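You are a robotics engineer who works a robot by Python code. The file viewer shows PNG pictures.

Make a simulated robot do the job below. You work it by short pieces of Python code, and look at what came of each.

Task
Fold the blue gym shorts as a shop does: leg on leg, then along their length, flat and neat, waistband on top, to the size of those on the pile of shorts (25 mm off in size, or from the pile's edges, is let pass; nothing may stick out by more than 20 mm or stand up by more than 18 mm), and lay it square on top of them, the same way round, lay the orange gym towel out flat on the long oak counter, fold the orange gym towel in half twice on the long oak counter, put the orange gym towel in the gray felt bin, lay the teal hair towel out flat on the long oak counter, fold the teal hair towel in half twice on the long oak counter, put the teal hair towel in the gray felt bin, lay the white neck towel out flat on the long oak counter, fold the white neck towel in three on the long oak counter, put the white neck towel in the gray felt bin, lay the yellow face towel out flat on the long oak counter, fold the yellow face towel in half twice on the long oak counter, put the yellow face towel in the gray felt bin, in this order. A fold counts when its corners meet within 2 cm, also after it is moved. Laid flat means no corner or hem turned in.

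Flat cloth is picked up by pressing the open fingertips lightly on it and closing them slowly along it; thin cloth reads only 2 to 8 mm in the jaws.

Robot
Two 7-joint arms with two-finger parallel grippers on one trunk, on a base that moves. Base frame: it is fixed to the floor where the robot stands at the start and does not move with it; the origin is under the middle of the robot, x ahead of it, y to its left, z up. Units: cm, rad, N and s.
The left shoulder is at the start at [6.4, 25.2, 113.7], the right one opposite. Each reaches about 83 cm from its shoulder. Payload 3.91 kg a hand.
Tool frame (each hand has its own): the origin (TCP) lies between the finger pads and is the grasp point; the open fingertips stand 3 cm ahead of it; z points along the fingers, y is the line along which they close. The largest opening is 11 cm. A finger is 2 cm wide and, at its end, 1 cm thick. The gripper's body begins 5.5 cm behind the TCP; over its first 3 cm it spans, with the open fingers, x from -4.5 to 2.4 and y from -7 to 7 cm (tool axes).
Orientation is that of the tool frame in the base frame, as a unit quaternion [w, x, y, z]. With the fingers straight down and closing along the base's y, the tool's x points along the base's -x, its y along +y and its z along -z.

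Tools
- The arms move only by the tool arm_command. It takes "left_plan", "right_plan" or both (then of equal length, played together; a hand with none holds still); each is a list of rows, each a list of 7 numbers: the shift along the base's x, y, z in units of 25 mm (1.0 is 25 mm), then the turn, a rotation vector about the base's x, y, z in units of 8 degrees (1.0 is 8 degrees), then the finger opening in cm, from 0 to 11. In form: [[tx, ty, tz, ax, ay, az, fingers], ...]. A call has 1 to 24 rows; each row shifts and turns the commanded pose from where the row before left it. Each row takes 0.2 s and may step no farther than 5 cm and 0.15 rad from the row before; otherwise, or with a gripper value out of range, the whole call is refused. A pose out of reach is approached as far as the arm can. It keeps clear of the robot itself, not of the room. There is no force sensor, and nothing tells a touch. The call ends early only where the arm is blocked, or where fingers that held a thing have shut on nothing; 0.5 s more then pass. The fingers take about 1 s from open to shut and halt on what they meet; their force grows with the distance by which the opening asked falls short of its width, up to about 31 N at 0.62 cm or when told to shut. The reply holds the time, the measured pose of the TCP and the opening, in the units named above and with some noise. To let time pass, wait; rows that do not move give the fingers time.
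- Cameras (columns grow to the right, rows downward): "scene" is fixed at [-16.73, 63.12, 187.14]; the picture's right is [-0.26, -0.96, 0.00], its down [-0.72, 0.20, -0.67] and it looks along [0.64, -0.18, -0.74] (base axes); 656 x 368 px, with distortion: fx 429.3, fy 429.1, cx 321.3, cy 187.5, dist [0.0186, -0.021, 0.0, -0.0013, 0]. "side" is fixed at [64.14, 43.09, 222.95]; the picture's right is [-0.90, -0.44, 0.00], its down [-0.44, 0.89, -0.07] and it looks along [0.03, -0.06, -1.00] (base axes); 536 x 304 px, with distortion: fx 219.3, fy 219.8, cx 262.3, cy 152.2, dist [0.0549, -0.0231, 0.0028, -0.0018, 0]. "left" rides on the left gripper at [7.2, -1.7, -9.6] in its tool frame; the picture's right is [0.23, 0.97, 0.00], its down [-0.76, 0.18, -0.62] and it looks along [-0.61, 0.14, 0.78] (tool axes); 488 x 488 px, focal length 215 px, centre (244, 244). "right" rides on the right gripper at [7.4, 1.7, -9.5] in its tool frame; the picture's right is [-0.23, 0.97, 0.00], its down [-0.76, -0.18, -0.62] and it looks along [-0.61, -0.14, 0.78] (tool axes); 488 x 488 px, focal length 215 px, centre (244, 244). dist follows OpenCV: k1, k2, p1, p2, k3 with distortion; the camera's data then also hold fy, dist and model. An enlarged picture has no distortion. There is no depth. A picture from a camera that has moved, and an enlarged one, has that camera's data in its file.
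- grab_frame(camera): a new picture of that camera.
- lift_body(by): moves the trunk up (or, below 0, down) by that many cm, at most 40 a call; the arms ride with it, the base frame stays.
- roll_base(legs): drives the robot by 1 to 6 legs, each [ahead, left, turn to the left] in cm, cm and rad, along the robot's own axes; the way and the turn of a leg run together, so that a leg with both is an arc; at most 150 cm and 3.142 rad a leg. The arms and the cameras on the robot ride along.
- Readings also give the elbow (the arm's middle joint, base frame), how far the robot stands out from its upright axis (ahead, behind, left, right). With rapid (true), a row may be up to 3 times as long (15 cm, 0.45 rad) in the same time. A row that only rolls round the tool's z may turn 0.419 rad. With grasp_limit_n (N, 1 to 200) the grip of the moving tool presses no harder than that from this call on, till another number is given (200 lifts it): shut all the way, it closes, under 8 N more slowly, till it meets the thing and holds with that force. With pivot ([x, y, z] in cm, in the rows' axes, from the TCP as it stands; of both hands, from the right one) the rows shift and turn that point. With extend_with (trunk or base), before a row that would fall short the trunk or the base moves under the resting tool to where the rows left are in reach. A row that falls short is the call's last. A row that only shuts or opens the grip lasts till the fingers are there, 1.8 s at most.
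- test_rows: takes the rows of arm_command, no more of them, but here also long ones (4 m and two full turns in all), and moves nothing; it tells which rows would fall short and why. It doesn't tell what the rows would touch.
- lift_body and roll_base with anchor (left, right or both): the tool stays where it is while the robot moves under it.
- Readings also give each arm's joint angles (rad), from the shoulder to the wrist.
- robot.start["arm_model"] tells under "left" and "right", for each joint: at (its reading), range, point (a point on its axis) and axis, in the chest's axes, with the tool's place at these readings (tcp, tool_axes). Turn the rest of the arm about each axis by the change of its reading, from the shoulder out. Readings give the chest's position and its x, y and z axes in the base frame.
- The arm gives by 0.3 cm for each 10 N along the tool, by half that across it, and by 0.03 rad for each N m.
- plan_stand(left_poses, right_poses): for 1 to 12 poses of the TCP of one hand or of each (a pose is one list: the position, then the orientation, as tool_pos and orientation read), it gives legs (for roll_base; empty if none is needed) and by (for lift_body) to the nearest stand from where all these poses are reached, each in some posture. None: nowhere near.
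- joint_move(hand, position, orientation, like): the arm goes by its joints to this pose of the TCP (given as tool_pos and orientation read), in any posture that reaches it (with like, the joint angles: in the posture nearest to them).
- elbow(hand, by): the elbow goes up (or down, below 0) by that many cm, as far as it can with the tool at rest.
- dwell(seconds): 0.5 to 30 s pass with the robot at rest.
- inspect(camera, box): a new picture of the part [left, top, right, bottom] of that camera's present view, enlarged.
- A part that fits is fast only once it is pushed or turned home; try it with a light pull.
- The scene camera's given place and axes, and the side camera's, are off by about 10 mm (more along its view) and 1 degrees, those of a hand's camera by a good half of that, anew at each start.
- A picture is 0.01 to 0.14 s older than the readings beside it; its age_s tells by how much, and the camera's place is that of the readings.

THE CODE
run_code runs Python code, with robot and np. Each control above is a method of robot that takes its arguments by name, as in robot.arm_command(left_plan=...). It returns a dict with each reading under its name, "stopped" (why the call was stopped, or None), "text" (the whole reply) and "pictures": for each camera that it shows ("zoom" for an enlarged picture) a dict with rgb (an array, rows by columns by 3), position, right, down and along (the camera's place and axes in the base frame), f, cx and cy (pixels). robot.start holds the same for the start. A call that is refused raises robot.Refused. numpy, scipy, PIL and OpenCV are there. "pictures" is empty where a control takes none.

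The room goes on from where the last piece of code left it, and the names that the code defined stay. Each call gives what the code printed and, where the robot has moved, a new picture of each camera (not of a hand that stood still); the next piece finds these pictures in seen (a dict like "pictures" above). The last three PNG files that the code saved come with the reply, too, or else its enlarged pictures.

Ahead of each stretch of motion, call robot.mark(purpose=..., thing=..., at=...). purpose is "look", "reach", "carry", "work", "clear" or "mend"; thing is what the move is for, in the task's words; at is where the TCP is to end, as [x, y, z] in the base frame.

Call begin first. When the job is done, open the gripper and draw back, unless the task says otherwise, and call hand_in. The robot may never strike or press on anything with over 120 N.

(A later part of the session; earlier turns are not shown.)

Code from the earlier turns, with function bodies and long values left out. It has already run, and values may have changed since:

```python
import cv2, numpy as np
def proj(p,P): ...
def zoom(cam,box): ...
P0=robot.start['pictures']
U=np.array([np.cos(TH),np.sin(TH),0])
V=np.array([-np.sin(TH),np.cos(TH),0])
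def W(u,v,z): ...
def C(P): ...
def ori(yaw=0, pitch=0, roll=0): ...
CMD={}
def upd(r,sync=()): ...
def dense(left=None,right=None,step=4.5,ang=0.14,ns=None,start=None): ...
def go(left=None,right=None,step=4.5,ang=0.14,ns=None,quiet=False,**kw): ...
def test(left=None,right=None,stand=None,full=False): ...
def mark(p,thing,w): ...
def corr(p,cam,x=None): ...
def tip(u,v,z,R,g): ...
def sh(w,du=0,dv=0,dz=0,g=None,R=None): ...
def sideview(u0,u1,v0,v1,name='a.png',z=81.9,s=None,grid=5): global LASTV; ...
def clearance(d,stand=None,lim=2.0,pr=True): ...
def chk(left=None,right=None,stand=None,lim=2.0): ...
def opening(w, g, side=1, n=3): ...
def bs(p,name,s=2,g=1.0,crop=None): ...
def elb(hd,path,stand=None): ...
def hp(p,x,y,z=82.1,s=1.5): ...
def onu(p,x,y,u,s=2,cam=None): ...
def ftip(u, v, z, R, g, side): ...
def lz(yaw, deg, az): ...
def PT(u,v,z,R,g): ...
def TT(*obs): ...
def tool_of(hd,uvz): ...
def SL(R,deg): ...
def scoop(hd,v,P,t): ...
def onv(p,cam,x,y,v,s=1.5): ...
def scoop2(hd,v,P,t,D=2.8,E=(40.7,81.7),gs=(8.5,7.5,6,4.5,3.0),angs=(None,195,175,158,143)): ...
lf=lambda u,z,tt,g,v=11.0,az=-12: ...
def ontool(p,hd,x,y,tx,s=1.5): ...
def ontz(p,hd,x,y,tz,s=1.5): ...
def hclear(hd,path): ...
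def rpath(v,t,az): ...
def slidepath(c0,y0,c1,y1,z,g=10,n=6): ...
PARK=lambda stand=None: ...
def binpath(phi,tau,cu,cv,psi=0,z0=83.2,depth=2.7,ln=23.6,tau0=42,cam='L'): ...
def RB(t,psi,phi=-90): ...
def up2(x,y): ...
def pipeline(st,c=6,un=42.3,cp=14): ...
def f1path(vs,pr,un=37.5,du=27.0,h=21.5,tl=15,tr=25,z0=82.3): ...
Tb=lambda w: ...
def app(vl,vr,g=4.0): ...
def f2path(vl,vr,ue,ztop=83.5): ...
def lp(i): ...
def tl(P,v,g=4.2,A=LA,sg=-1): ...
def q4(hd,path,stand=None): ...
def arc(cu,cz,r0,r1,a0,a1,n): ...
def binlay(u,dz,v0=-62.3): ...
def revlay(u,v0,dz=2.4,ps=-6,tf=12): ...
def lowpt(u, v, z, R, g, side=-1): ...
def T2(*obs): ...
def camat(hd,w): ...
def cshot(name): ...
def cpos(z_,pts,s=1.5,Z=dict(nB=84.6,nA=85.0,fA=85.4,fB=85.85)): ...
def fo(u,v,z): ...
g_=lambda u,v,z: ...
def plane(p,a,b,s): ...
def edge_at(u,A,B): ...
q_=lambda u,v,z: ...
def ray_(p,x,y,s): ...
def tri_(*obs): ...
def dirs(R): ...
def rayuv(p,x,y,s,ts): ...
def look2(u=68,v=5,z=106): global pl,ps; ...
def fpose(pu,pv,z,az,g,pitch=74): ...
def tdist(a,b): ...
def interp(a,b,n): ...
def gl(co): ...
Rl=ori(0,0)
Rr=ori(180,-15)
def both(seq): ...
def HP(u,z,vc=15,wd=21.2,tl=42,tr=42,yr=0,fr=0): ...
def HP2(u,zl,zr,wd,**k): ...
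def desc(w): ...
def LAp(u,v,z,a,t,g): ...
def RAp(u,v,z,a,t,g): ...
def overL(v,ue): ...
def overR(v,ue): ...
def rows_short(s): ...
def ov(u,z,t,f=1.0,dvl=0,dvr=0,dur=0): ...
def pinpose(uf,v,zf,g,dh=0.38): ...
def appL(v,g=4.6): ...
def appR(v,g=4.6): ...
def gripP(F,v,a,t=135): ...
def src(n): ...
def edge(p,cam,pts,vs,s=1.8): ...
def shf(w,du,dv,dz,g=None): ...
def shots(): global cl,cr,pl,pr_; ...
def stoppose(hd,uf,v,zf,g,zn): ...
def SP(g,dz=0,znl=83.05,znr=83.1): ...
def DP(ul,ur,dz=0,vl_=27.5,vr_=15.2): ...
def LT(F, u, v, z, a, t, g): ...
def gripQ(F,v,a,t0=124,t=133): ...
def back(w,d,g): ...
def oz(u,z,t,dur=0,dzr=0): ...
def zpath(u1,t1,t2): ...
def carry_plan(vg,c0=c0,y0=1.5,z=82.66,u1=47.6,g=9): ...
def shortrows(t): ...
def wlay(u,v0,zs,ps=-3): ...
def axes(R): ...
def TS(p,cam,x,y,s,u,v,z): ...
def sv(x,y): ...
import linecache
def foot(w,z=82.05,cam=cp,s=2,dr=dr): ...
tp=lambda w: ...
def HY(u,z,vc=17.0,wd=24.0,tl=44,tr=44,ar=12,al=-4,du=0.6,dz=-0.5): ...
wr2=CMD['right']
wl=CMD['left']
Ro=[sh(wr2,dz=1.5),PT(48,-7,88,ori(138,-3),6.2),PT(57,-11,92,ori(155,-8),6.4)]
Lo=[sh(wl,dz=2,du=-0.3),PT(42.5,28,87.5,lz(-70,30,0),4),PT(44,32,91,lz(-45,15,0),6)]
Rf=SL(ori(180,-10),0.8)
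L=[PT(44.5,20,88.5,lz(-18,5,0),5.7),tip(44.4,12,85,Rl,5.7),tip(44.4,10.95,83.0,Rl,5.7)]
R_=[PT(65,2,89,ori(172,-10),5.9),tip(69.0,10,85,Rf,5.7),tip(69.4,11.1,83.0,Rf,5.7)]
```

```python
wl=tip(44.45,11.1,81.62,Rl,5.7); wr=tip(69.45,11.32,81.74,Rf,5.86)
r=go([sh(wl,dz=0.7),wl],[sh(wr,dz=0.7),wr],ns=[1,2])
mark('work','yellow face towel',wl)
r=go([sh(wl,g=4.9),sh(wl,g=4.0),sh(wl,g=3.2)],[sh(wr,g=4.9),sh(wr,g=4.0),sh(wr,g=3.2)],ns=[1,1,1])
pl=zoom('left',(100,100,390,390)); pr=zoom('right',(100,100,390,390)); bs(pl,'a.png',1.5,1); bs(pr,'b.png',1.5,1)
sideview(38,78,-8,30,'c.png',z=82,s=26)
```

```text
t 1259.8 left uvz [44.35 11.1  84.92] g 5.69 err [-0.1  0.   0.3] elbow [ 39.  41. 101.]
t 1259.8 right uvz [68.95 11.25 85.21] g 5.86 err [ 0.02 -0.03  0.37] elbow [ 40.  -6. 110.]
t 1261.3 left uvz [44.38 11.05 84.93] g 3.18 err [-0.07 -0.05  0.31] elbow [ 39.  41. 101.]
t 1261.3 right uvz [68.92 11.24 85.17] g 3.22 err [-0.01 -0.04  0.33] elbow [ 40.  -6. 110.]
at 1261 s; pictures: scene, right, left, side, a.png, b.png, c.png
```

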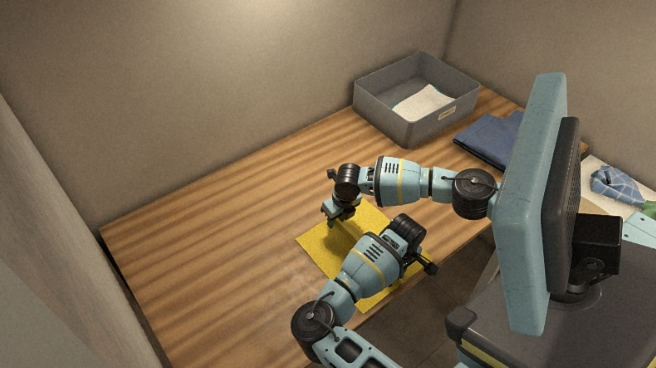

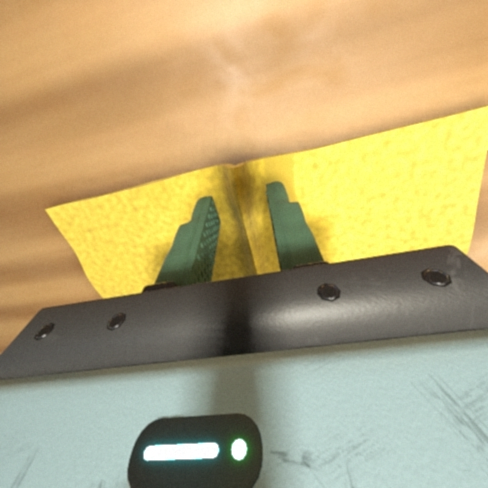

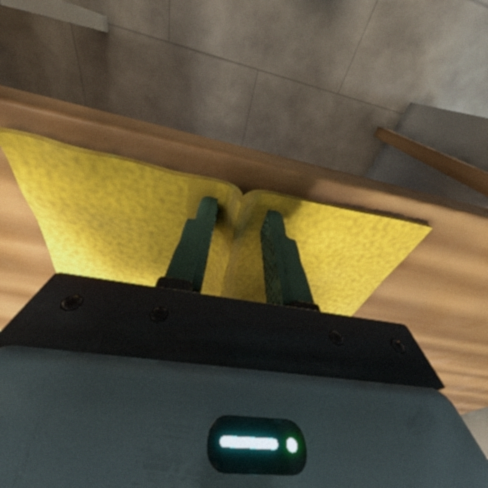

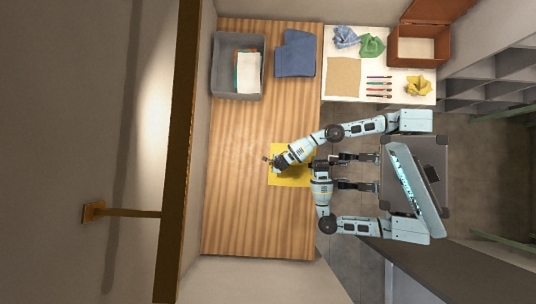

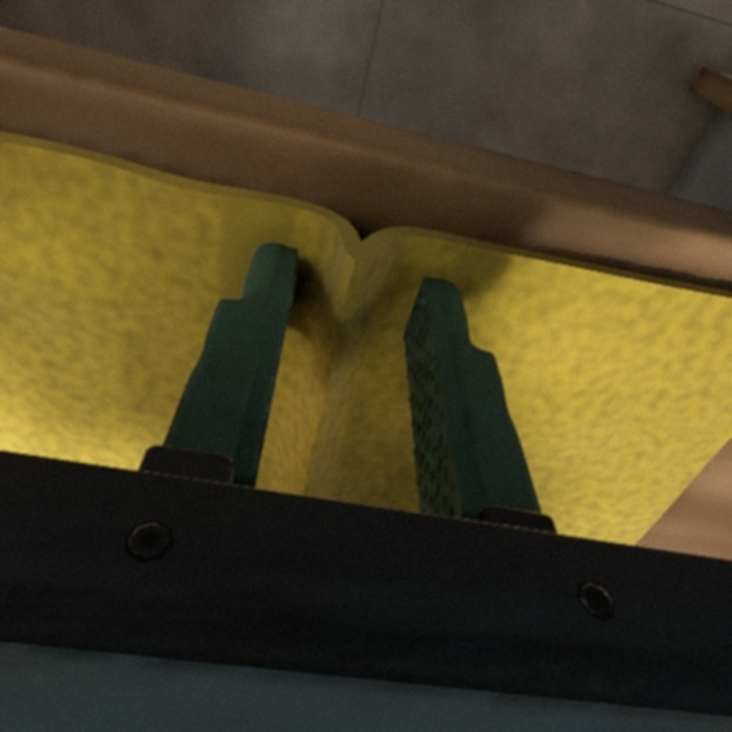

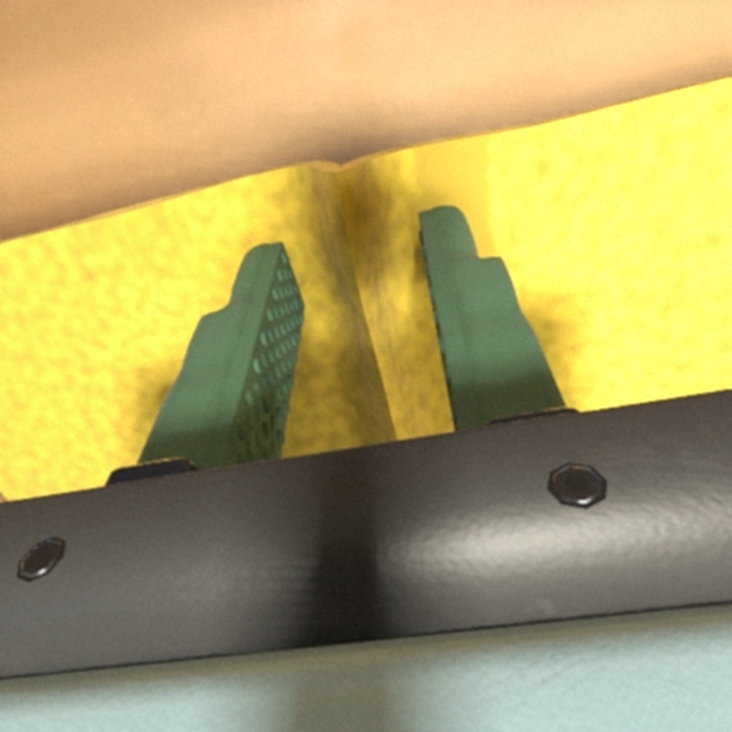

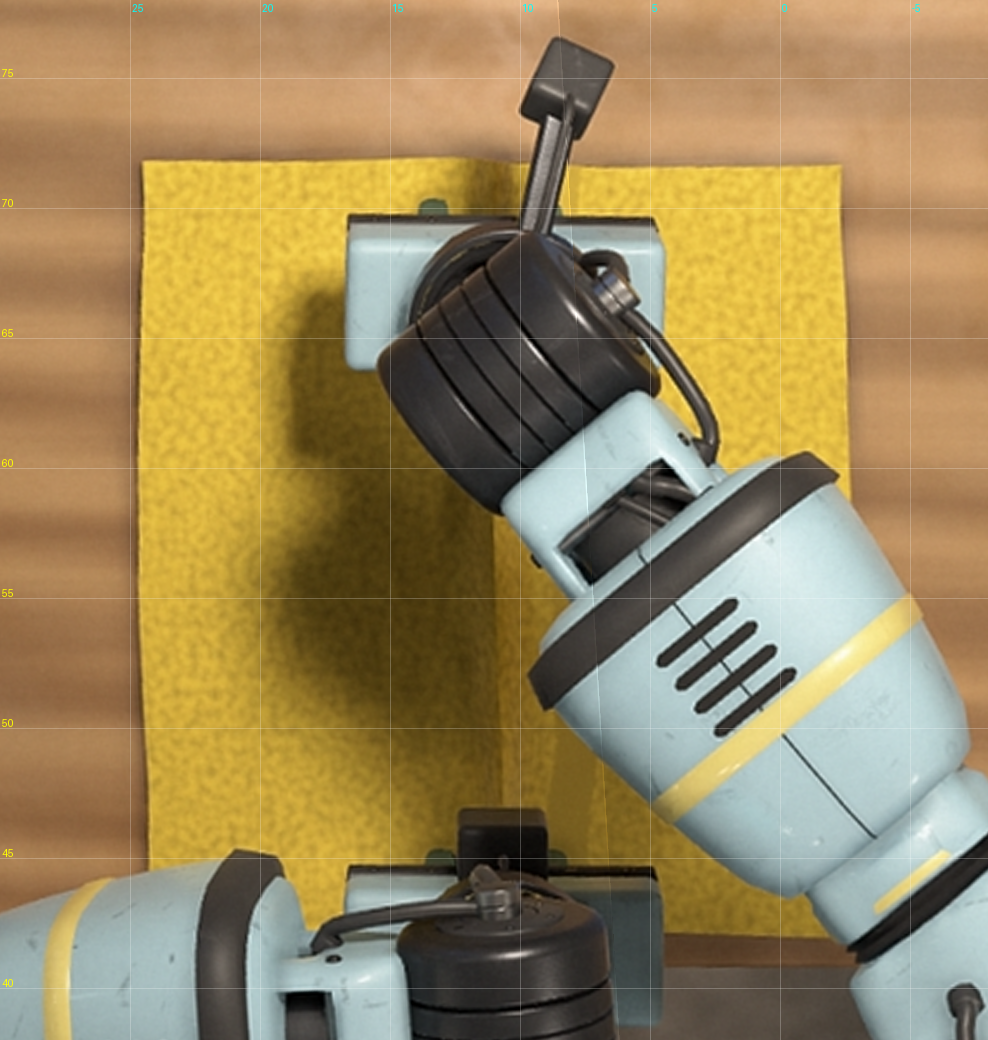

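```python
r=go([sh(wl,g=2.3),sh(wl,g=1.4),sh(wl,g=0)],[sh(wr,g=2.3),sh(wr,g=1.4),sh(wr,g=0)],ns=[1,1,1])
sideview(38,78,-8,30,'c.png',z=82,s=26)
Rq=ori(180,-14)
DU=25.15
L=[PT(44.45,11.1,87,Rl,0),PT(44.0,11.4,94,Rl,0),PT(41.5,16,97,Rl,0),PT(37.8,22.5,97,SL(Rl,12),0)]
R_=[PT(69.5,11.3,87.2,ori(180,-10),0),PT(44.0+DU,11.6,94.2,ori(180,-11),0),PT(41.5+DU,16.2,97.2,ori(180,-13),0),PT(37.8+DU,22.7,97.2,SL(Rq,12),0)]
ok=chk(L,R_); print(ok,elb('left',L))
```

```text
t 1267.4 left uvz [44.37 11.02 84.93] g 0.58 err [-0.08 -0.08  0.31] elbow [ 39.  41. 101.]
t 1267.4 right uvz [68.9  11.29 85.18] g 0.44 err [-0.03  0.01  0.34] elbow [ 40.  -6. 110.]
True [[41.0, 42.0, 108.0], [41.0, 42.0, 115.0], [40.0, 47.0, 119.0], [38.0, 48.0, 123.0]]
at 1267 s; pictures: scene, right, left, side, c.png
```

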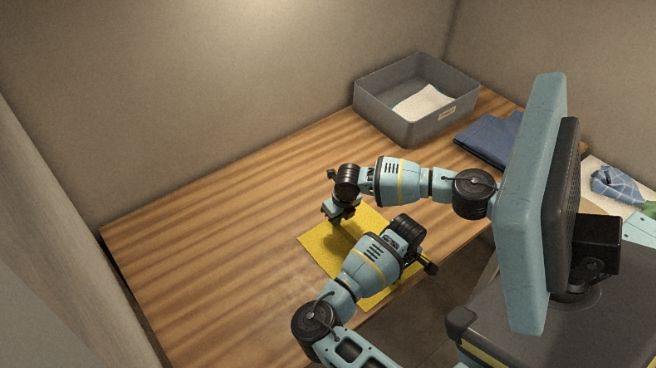

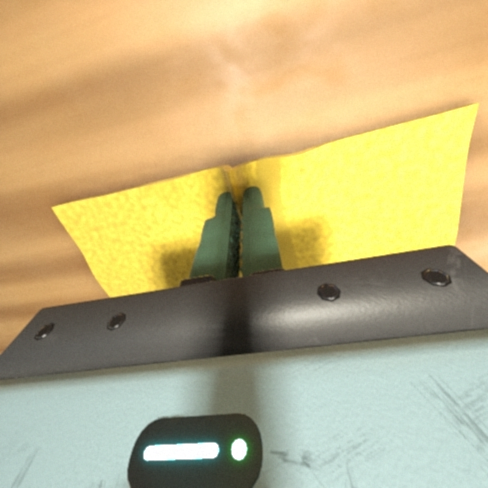

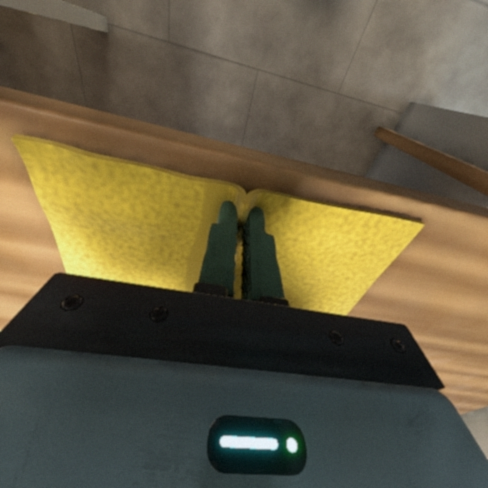

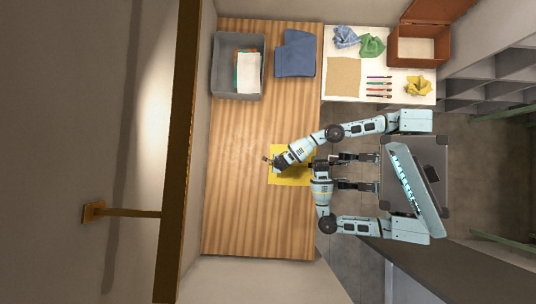

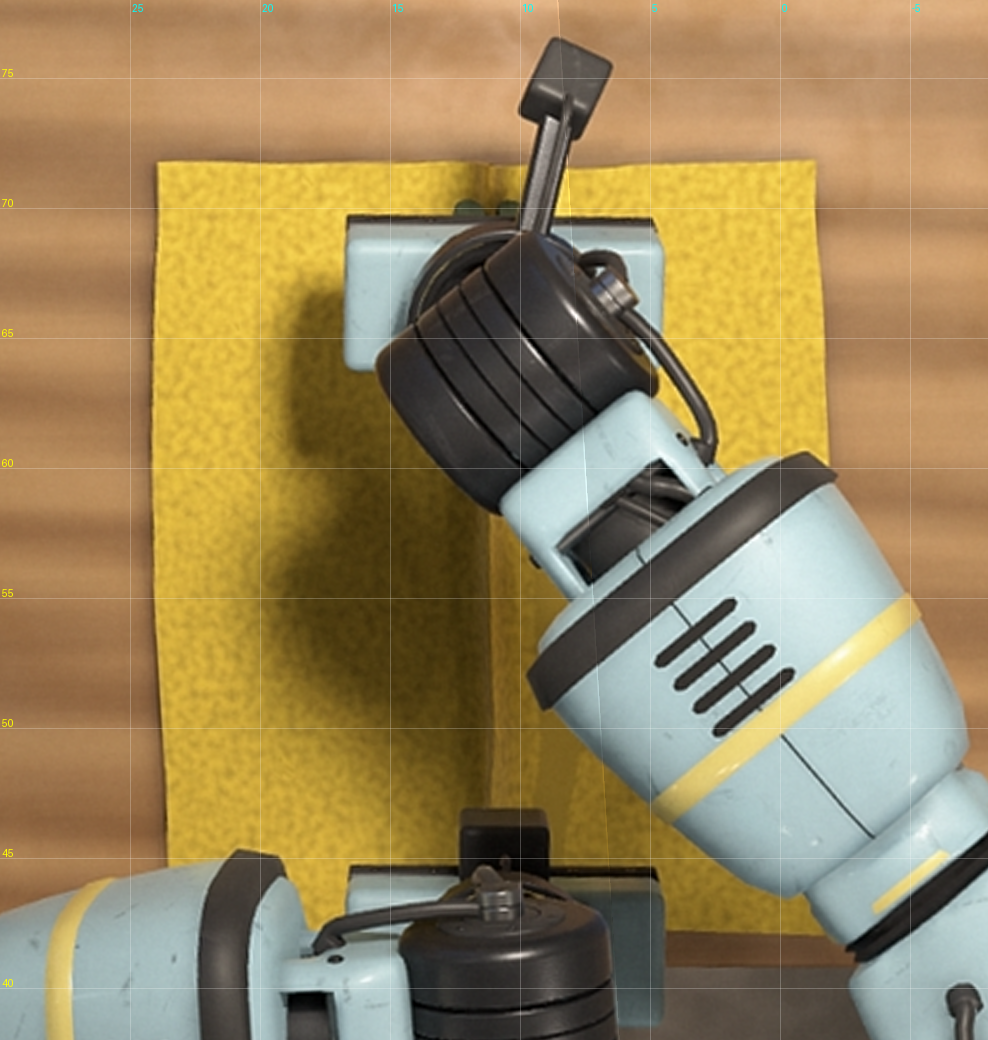

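```python
mark('work','yellow face towel',L[-1])
r=go(L,R_,step=[2,2.3,2.0,1.6],ang=0.07)
r=robot.dwell(seconds=1.0); upd(r)
pl=zoom('left',(150,60,370,280)); pr=zoom('right',(130,50,350,270)); bs(pl,'a.png',1.5,1); bs(pr,'b.png',1.5,1)
c=proj(P0['scene'],W(50,22,90))
ps=zoom('scene',(int(c[0]-70),int(c[1]-60),int(c[0]+70),int(c[1]+60))); bs(ps,'c.png',1.4,1.0)
```

```text
t 1271.2 left uvz [37.78 21.89 99.93] g 0.55 err [-0.02  0.01 -0.  ] elbow [ 39.  49. 119.]
t 1271.2 right uvz [ 62.25  22.08 100.09] g 0.43 err [ 0.03 -0.01  0.04] elbow [ 41.  -7. 118.]
at 1273 s; pictures: scene, right, left, side, a.png, b.png, c.png
```

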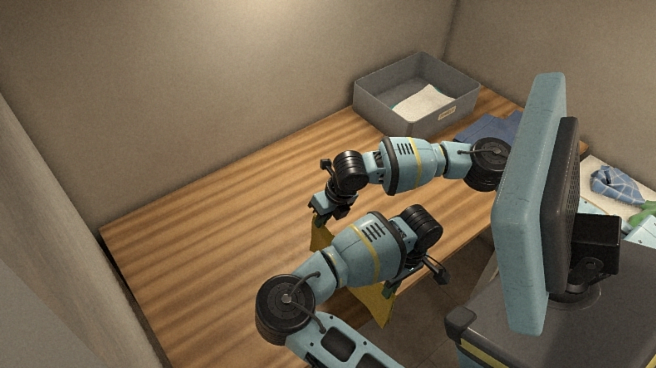

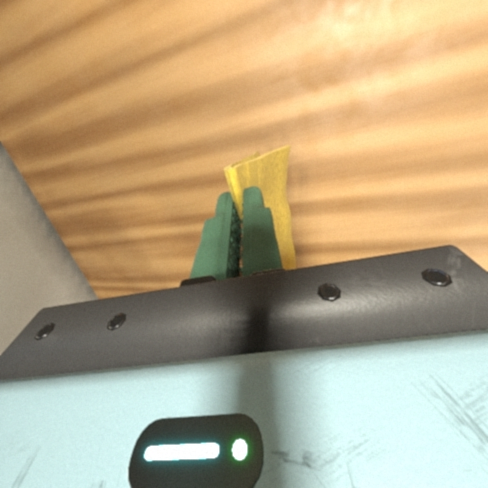

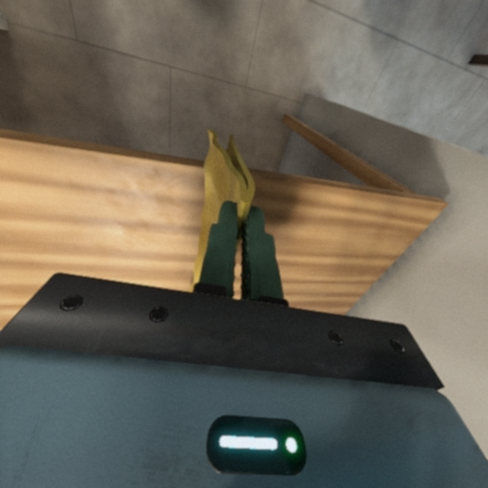

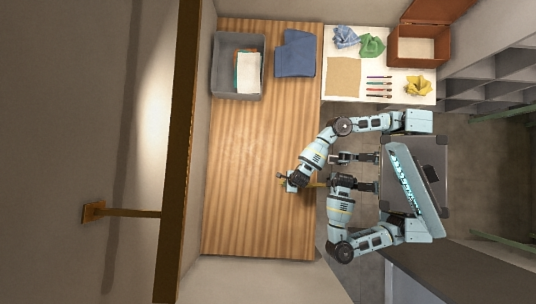

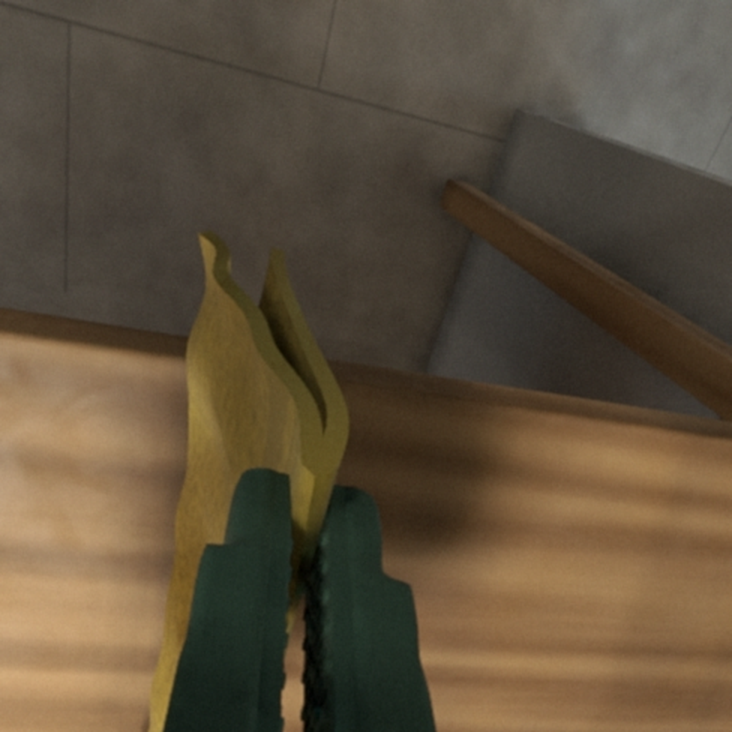

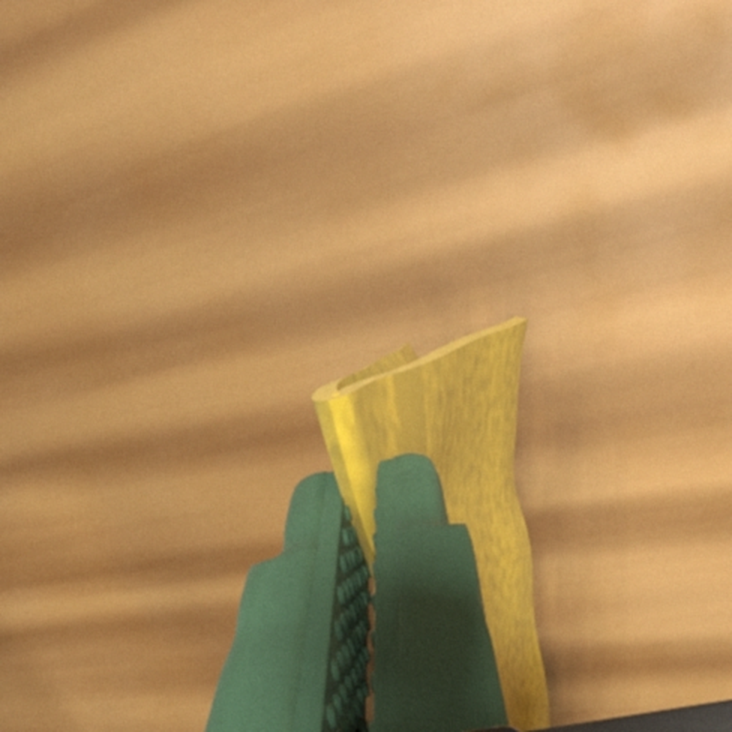

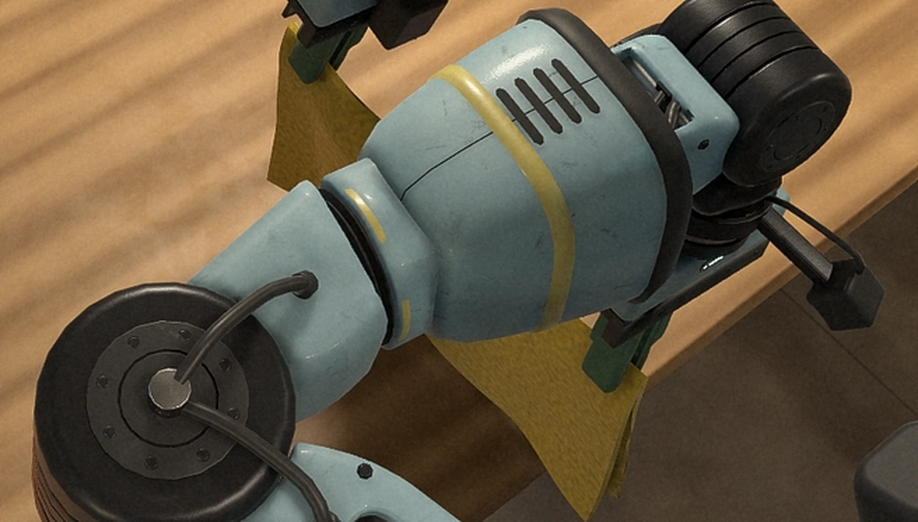

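```python
print('near U',TT((pl,'left',275,249,1.5),(ps,'scene',586,520,1.4)),'near L',TT((pl,'left',202,234,1.5),(ps,'scene',615,497,1.4)))
print('far U',TT((pr,'right',410,346,1.5),(ps,'scene',268,180,1.4)))
cr=corr(pr,'right')
for z in (84,84.5,85): print(z,hp(cr,525,320,z,1.5),hp(cr,410,346,z,1.5))
def F1(v,z,tl,tr,un=37.8): return PT(un,v,z,SL(Rl,tl),0),PT(un+DU,v+0.2,z+0.2,SL(Rq,tr),0)
seq=[F1(25.3,96.0,24,26),F1(24.6,94.8,28,32),F1(18.8,92.4,32,38),F1(13.5,87.6,33,42),F1(9.5,84.2,33,44),F1(7.8,83.3,33,44)]
Lp,Rp=both(seq); print(chk(Lp,Rp),elb('left',Lp),elb('right',Rp))
```

```text
near U (array([35.9, 23.5, 83.4]), 0.14) near L (array([35.9, 21.1, 83.1]), 0.14)
far U (array([65.4, 24.3, 83.7]), 0.27)
84 [65.5278752  20.46500265] [65.58690917 24.38039124]
84.5 [65.54421324 20.42487479] [65.60210929 24.26479158]
85 [65.56055128 20.38474692] [65.61730941 24.14919193]
True [[39.0, 46.0, 124.0], [39.0, 43.0, 125.0], [40.0, 35.0, 124.0], [40.0, 29.0, 120.0], [39.0, 26.0, 114.0], [39.0, 25.0, 113.0]] [[41.0, -10.0, 115.0], [41.0, -13.0, 113.0], [40.0, -20.0, 110.0], [38.0, -24.0, 106.0], [36.0, -27.0, 104.0], [35.0, -28.0, 103.0]]
at 1273 s; pictures: scene, side
```

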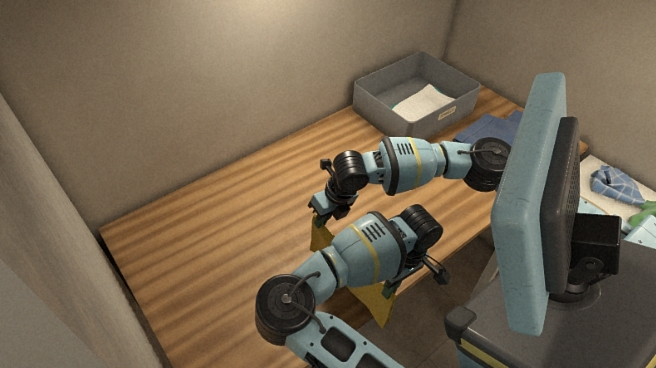

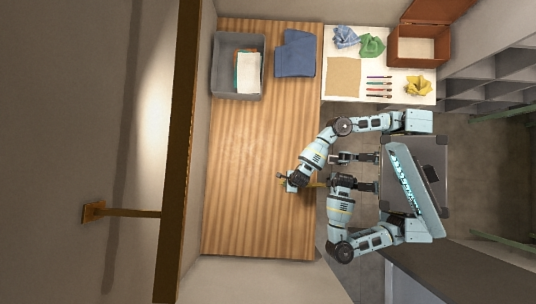

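```python
seq=[F1(26,96.7,24,26),F1(25,95.4,28,32),F1(20.8,94.4,31,36),F1(17.3,92.2,32,39),F1(12.3,87.4,33,42),F1(8.8,84.2,33,43),F1(7.4,83.2,33,43)]
Lp,Rp=both(seq)
if chk(Lp,Rp):
    mark('work','yellow face towel',Lp[-1])
    r=go(Lp,Rp,step=[1.3,0.9,1.5,1.6,1.9,1.6,1.0],ang=0.07)
    pl=zoom('left',(180,60,440,320)); pr=zoom('right',(50,50,330,330)); bs(pl,'a.png',1.5,1); bs(pr,'b.png',1.5,1)
    sideview(32,70,0,28,'c.png',z=82.3,s=26)
```

```text
t 1278.7 left uvz [37.76  5.76 85.72] g 0.55 err [-0.04 -0.01  0.  ] elbow [ 39.  25. 109.]
t 1278.7 right uvz [62.22  5.49 85.72] g 0.42 err [-0.01 -0.13  0.19] elbow [ 36. -28. 105.]
at 1279 s; pictures: scene, right, left, side, a.png, b.png, c.png
```

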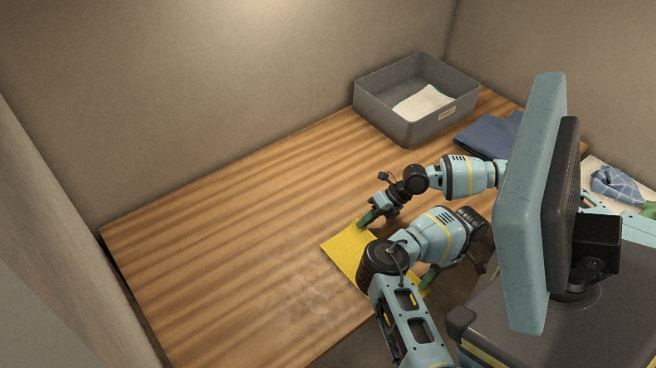

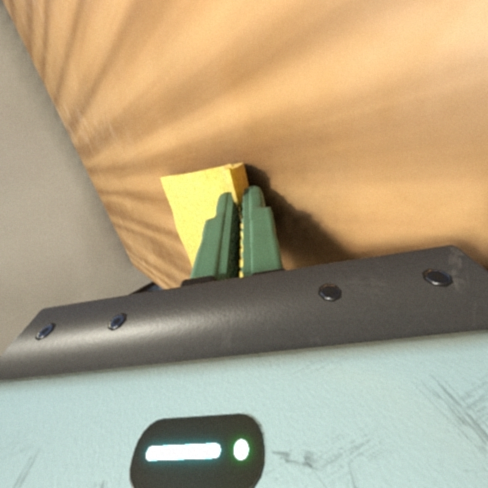

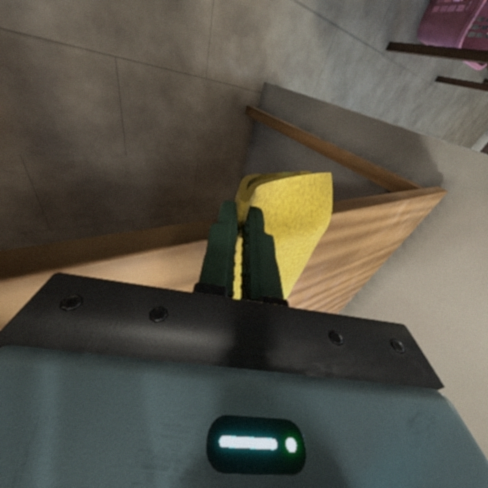

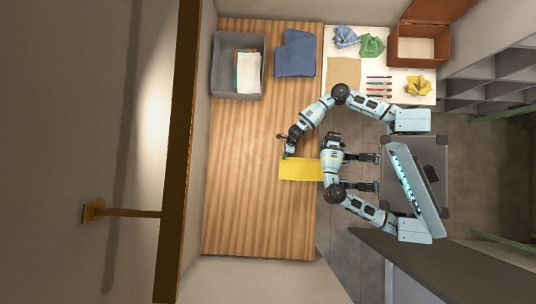

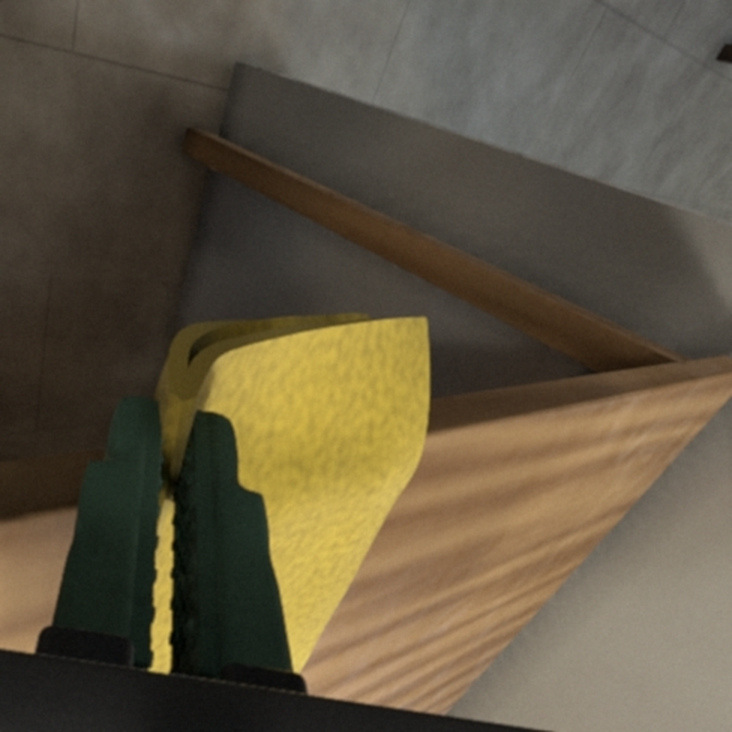

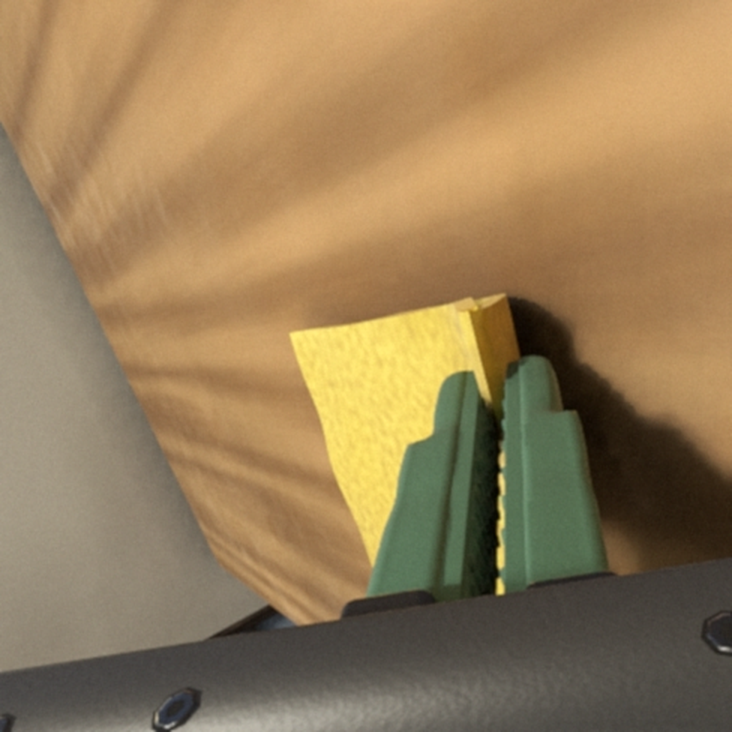

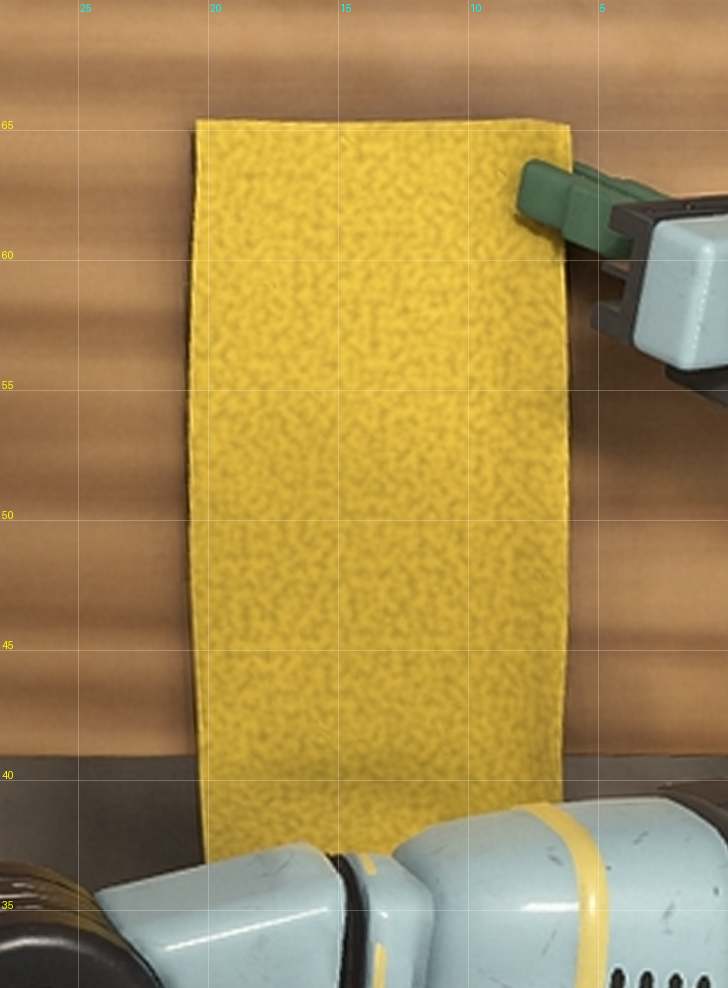

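```python
c=proj(P0['scene'],W(60,20,82))
ps=zoom('scene',(int(c[0]-35),int(c[1]-25),int(c[0]+35),int(c[1]+25))); bs(ps,'a.png',1.6,0.8)
pl=zoom('left',(260,140,360,240)); bs(pl,'b.png',1.5,0.8)
pr=zoom('right',(150,140,260,210)); bs(pr,'c.png',1.5,1.3)
print(clearance(dense(None,[CMD['right']]),None,3))
```

```text
{}
at 1279 s; pictures: a.png, b.png, c.png
```

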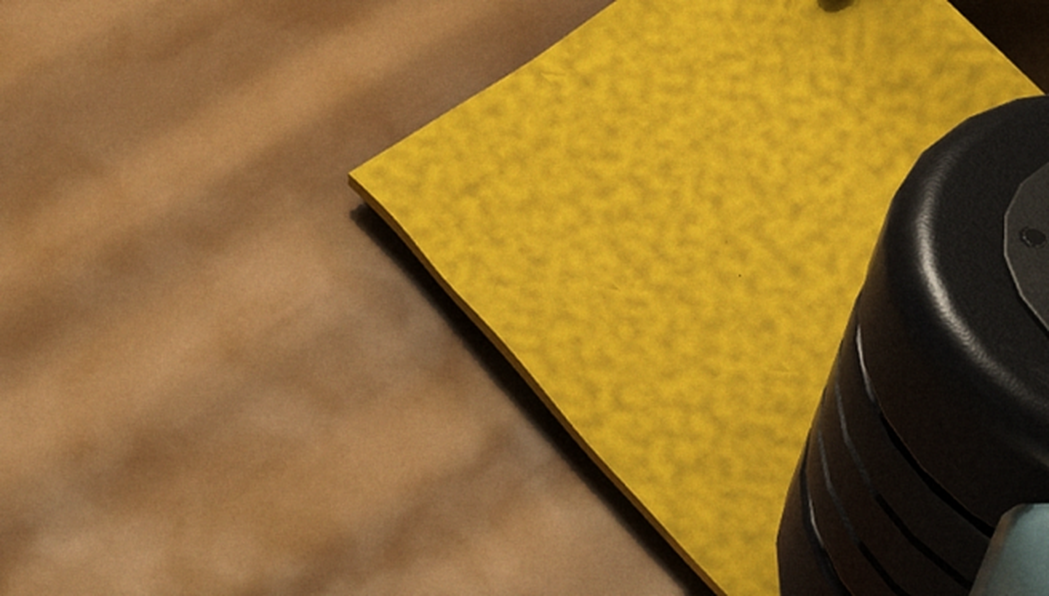

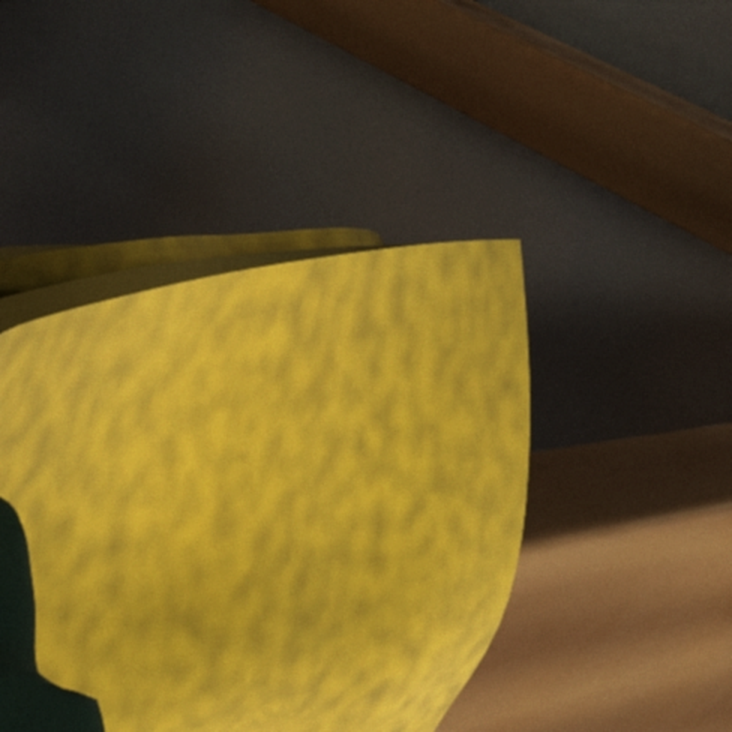

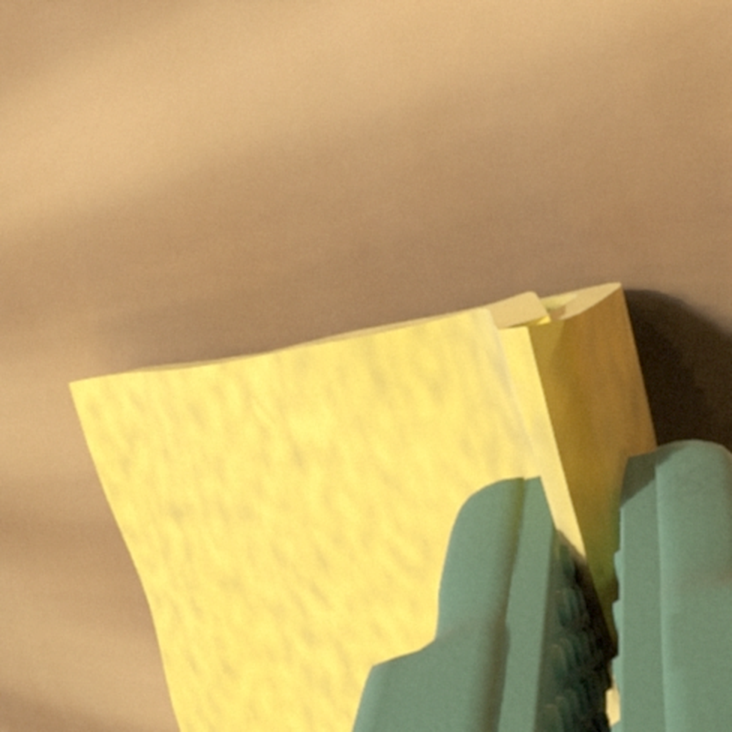

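```python
sideview(32,70,0,28,'c.png',z=82.3,s=26)
print('far U',TS(ps,'scene',349,172,1.6,*sv(196,120)),TS(pr,'right',70,382,1.5,*sv(196,120)))
print('shadow',hp(corr(ps,'scene'),350,212,81.7,1.6))
for u in (35.6,36.2): print(u,'U',onu(pl,520,240,u,1.5,'left'),'Lend',onu(pl,378,238,u,1.5,'left'))
pl2=zoom('left',(290,160,330,190)); bs(pl2,'b.png',1.5,0.55)
```

```text
far U (array([65.36, 20.39, 82.59]), 0.07) (array([65.5 , 20.45, 82.46]), 0.11)
shadow [64.86141363 20.6578195 ]
35.6 U [35.6 17.3 81.9] Lend [35.6 14.7 81.7]
36.2 U [36.2 19.4 80.6] Lend [36.2 16.5 80.4]
at 1279 s; pictures: c.png, b.png
```

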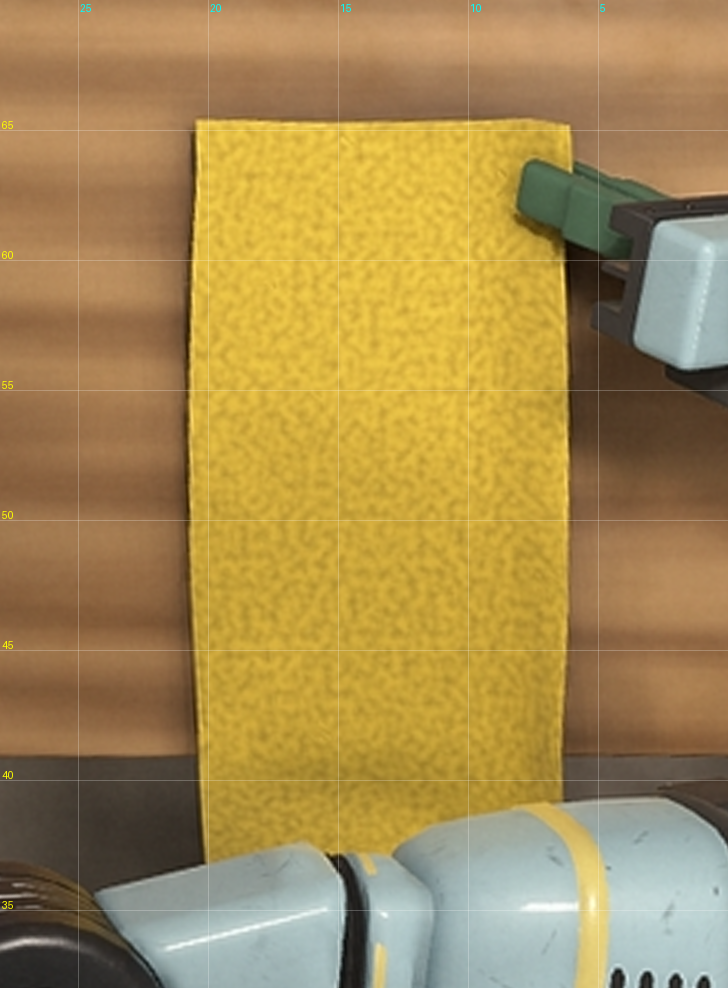

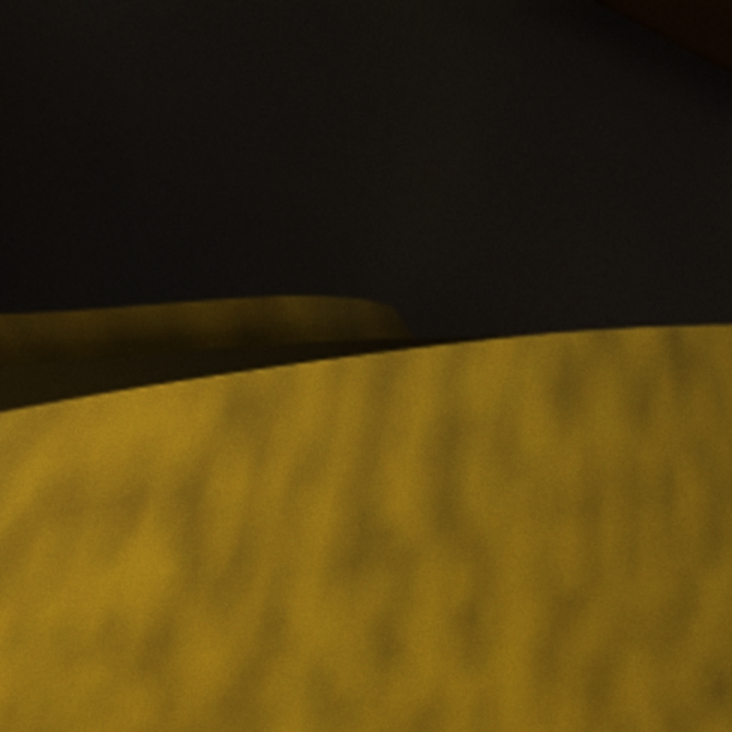

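```python
import cv2
def samp(p,pts):
    px=proj(p,pts.reshape(-1,3)).astype(np.float32).reshape(pts.shape[0],pts.shape[1],2)
    g=np.asarray(p['rgb']).astype(np.float32)[...,:2].mean(2)
    return cv2.remap(g,px[...,0]-0.5,px[...,1]-0.5,cv2.INTER_LINEAR,borderValue=np.nan)
def camtile(cam,u0,u1,v0,v1,z=82.5,m=3):
    cs=proj(P0[cam],np.array([W(u,v,z) for u in(u0,u1) for v in(v0,v1)])); x0,y0=cs.min(0);x1,y1=cs.max(0)
    return corr(zoom(cam,[int(x0-m),int(y0-m),int(x1+m+1),int(y1+m+1)]),cam)
def hmap(u0,u1,v0,v1,zs=np.arange(81.6,84.2,0.05),res=0.08,win=0.9,tiles=None):
    a,b=tiles or (camtile('side',u0,u1,v0,v1),camtile('scene',u0,u1,v0,v1))
    us=np.arange(u1,u0,-res); vs=np.arange(v1,v0,-res)
    UU,VV=np.meshgrid(us,vs,indexing='ij'); base=W(0,0,0)+UU[...,None]*U+VV[...,None]*V
    sc=[]
    for z in zs:
        pts=base.copy(); pts[...,2]=z
        A=np.nan_to_num(samp(a,pts)); B=np.nan_to_num(samp(b,pts))
        f=lambda I:np.clip(cv2.GaussianBlur(I,(0,0),1.0)-cv2.GaussianBlur(I,(0,0),4),-6,6)
        A,B=f(A),f(B); G=lambda I:cv2.GaussianBlur(I,(0,0),win/res)
        sc.append(G(A*B)/np.sqrt(G(A*A)*G(B*B)+1e-6))
    sc=np.array(sc); return us,vs,zs[sc.argmax(0)],sc.max(0)
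def hprint(H,du=2,dv=1):
    us,vs,Z,Q=H; r=us[0]-us[1]; iu=np.arange(int(0.5/r),len(us),int(round(du/r))); iv=np.arange(int(0.5/r),len(vs),int(round(dv/r)))
    print('   v:',' '.join('%5.1f'%vs[j] for j in iv))
    for i in iu: print('%5.1f'%us[i],' '.join(('%5.2f'%(Z[i,j]-81.7) if Q[i,j]>0.35 else '    .') for j in iv))
H=hmap(50,65,7,20.6); hprint(H)
```

```text
v:  20.1  19.1  18.0  17.0  16.0  14.9  13.9  12.8  11.8  10.8   9.7   8.7   7.6
 64.5  1.10  1.00  0.95  0.95  0.95  0.95  0.95  0.90  1.00     .     .  2.50  2.50
 62.5  1.10  1.05  0.90  0.85  0.80  0.80  0.80  0.80  0.85  0.90  1.90  1.90  1.85
 60.5  1.10  1.05  0.90  0.80  0.75  0.75  0.75  0.75  0.80  0.80     .     .  1.85
 58.5     .     .  0.95  0.85  0.85  0.80  0.80  0.75  0.70  0.75     .     .     .
 56.5  1.05  0.95  0.90  0.80  0.80  0.80  0.80     .     .     .     .     .     .
 54.5  1.00  0.95  0.90  0.85  0.80     .     .     .     .     .     .     .     .
 52.5  0.95  0.95  0.90     .     .     .     .     .     .     .     .     .     .
 50.5     .     .     .     .     .     .     .     .     .     .     .     .     .
at 1279 s; pictures: 2815_zoom.png, 2816_zoom.png
```

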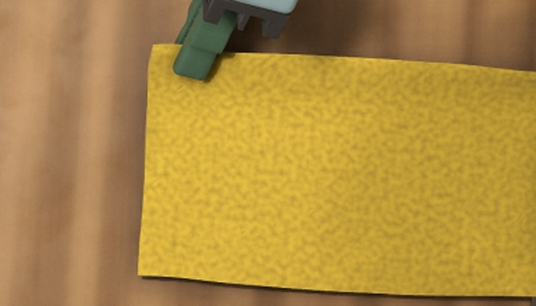

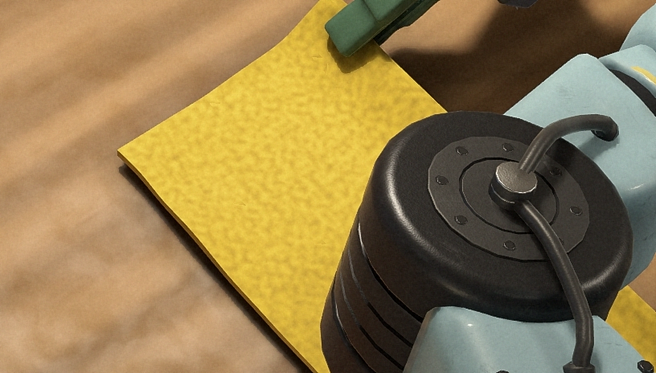

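```python
wl,wr=CMD['left'],CMD['right']
Lo=opening(wl,2.8,-1,n=2); Ro=opening(sh(wr,dz=0.15),2.8,1,n=2)
fl=C(Lo[-1][0]+3*Lo[-1][1][:,2]-1.4*Lo[-1][1][:,1]); fr=C(Ro[-1][0]+3*Ro[-1][1][:,2]+1.4*Ro[-1][1][:,1]); print(fl,fr)
Lo+=[ftip(fl[0],fl[1]-1.6,fl[2]+0.1,SL(Rl,28),2.8,-1),ftip(fl[0],fl[1]-3.2,fl[2]+0.5,SL(Rl,23),2.8,-1),ftip(fl[0],fl[1]-3.6,fl[2]+3.5,SL(Rl,12),3.2,-1)]
Ro+=[ftip(fr[0],fr[1]-1.6,fr[2]+0.05,SL(Rq,41),2.8,1),ftip(fr[0],fr[1]-3.2,fr[2]+0.4,SL(Rq,38),2.8,1),ftip(fr[0]-0.5,fr[1]-4.2,fr[2]+3.5,SL(Rq,28),3.2,1)]
if chk(Lo,Ro):
    mark('clear','yellow face towel',Lo[-1])
    r=go(Lo,Ro,ns=[2,1,2,2,2])
    pl=zoom('left',(180,60,440,320)); pr=zoom('right',(50,50,330,330)); bs(pl,'a.png',1.5,0.8); bs(pr,'b.png',1.5,1)
    sideview(32,70,0,28,'c.png',z=82.4,s=26)
```

```text
[37.8         7.1064653  83.00937634] [62.95        7.3440262  83.31130057]
t 1281.6 left uvz [37.73  4.54 89.87] g 3.25 err [-0.07  0.1   0.09] elbow [ 41.  31. 113.]
t 1281.6 right uvz [61.72  3.11 90.22] g 3.22 err [-0.01 -0.08  0.09] elbow [ 37. -29. 110.]
at 1282 s; pictures: scene, right, left, side, a.png, b.png, c.png
```

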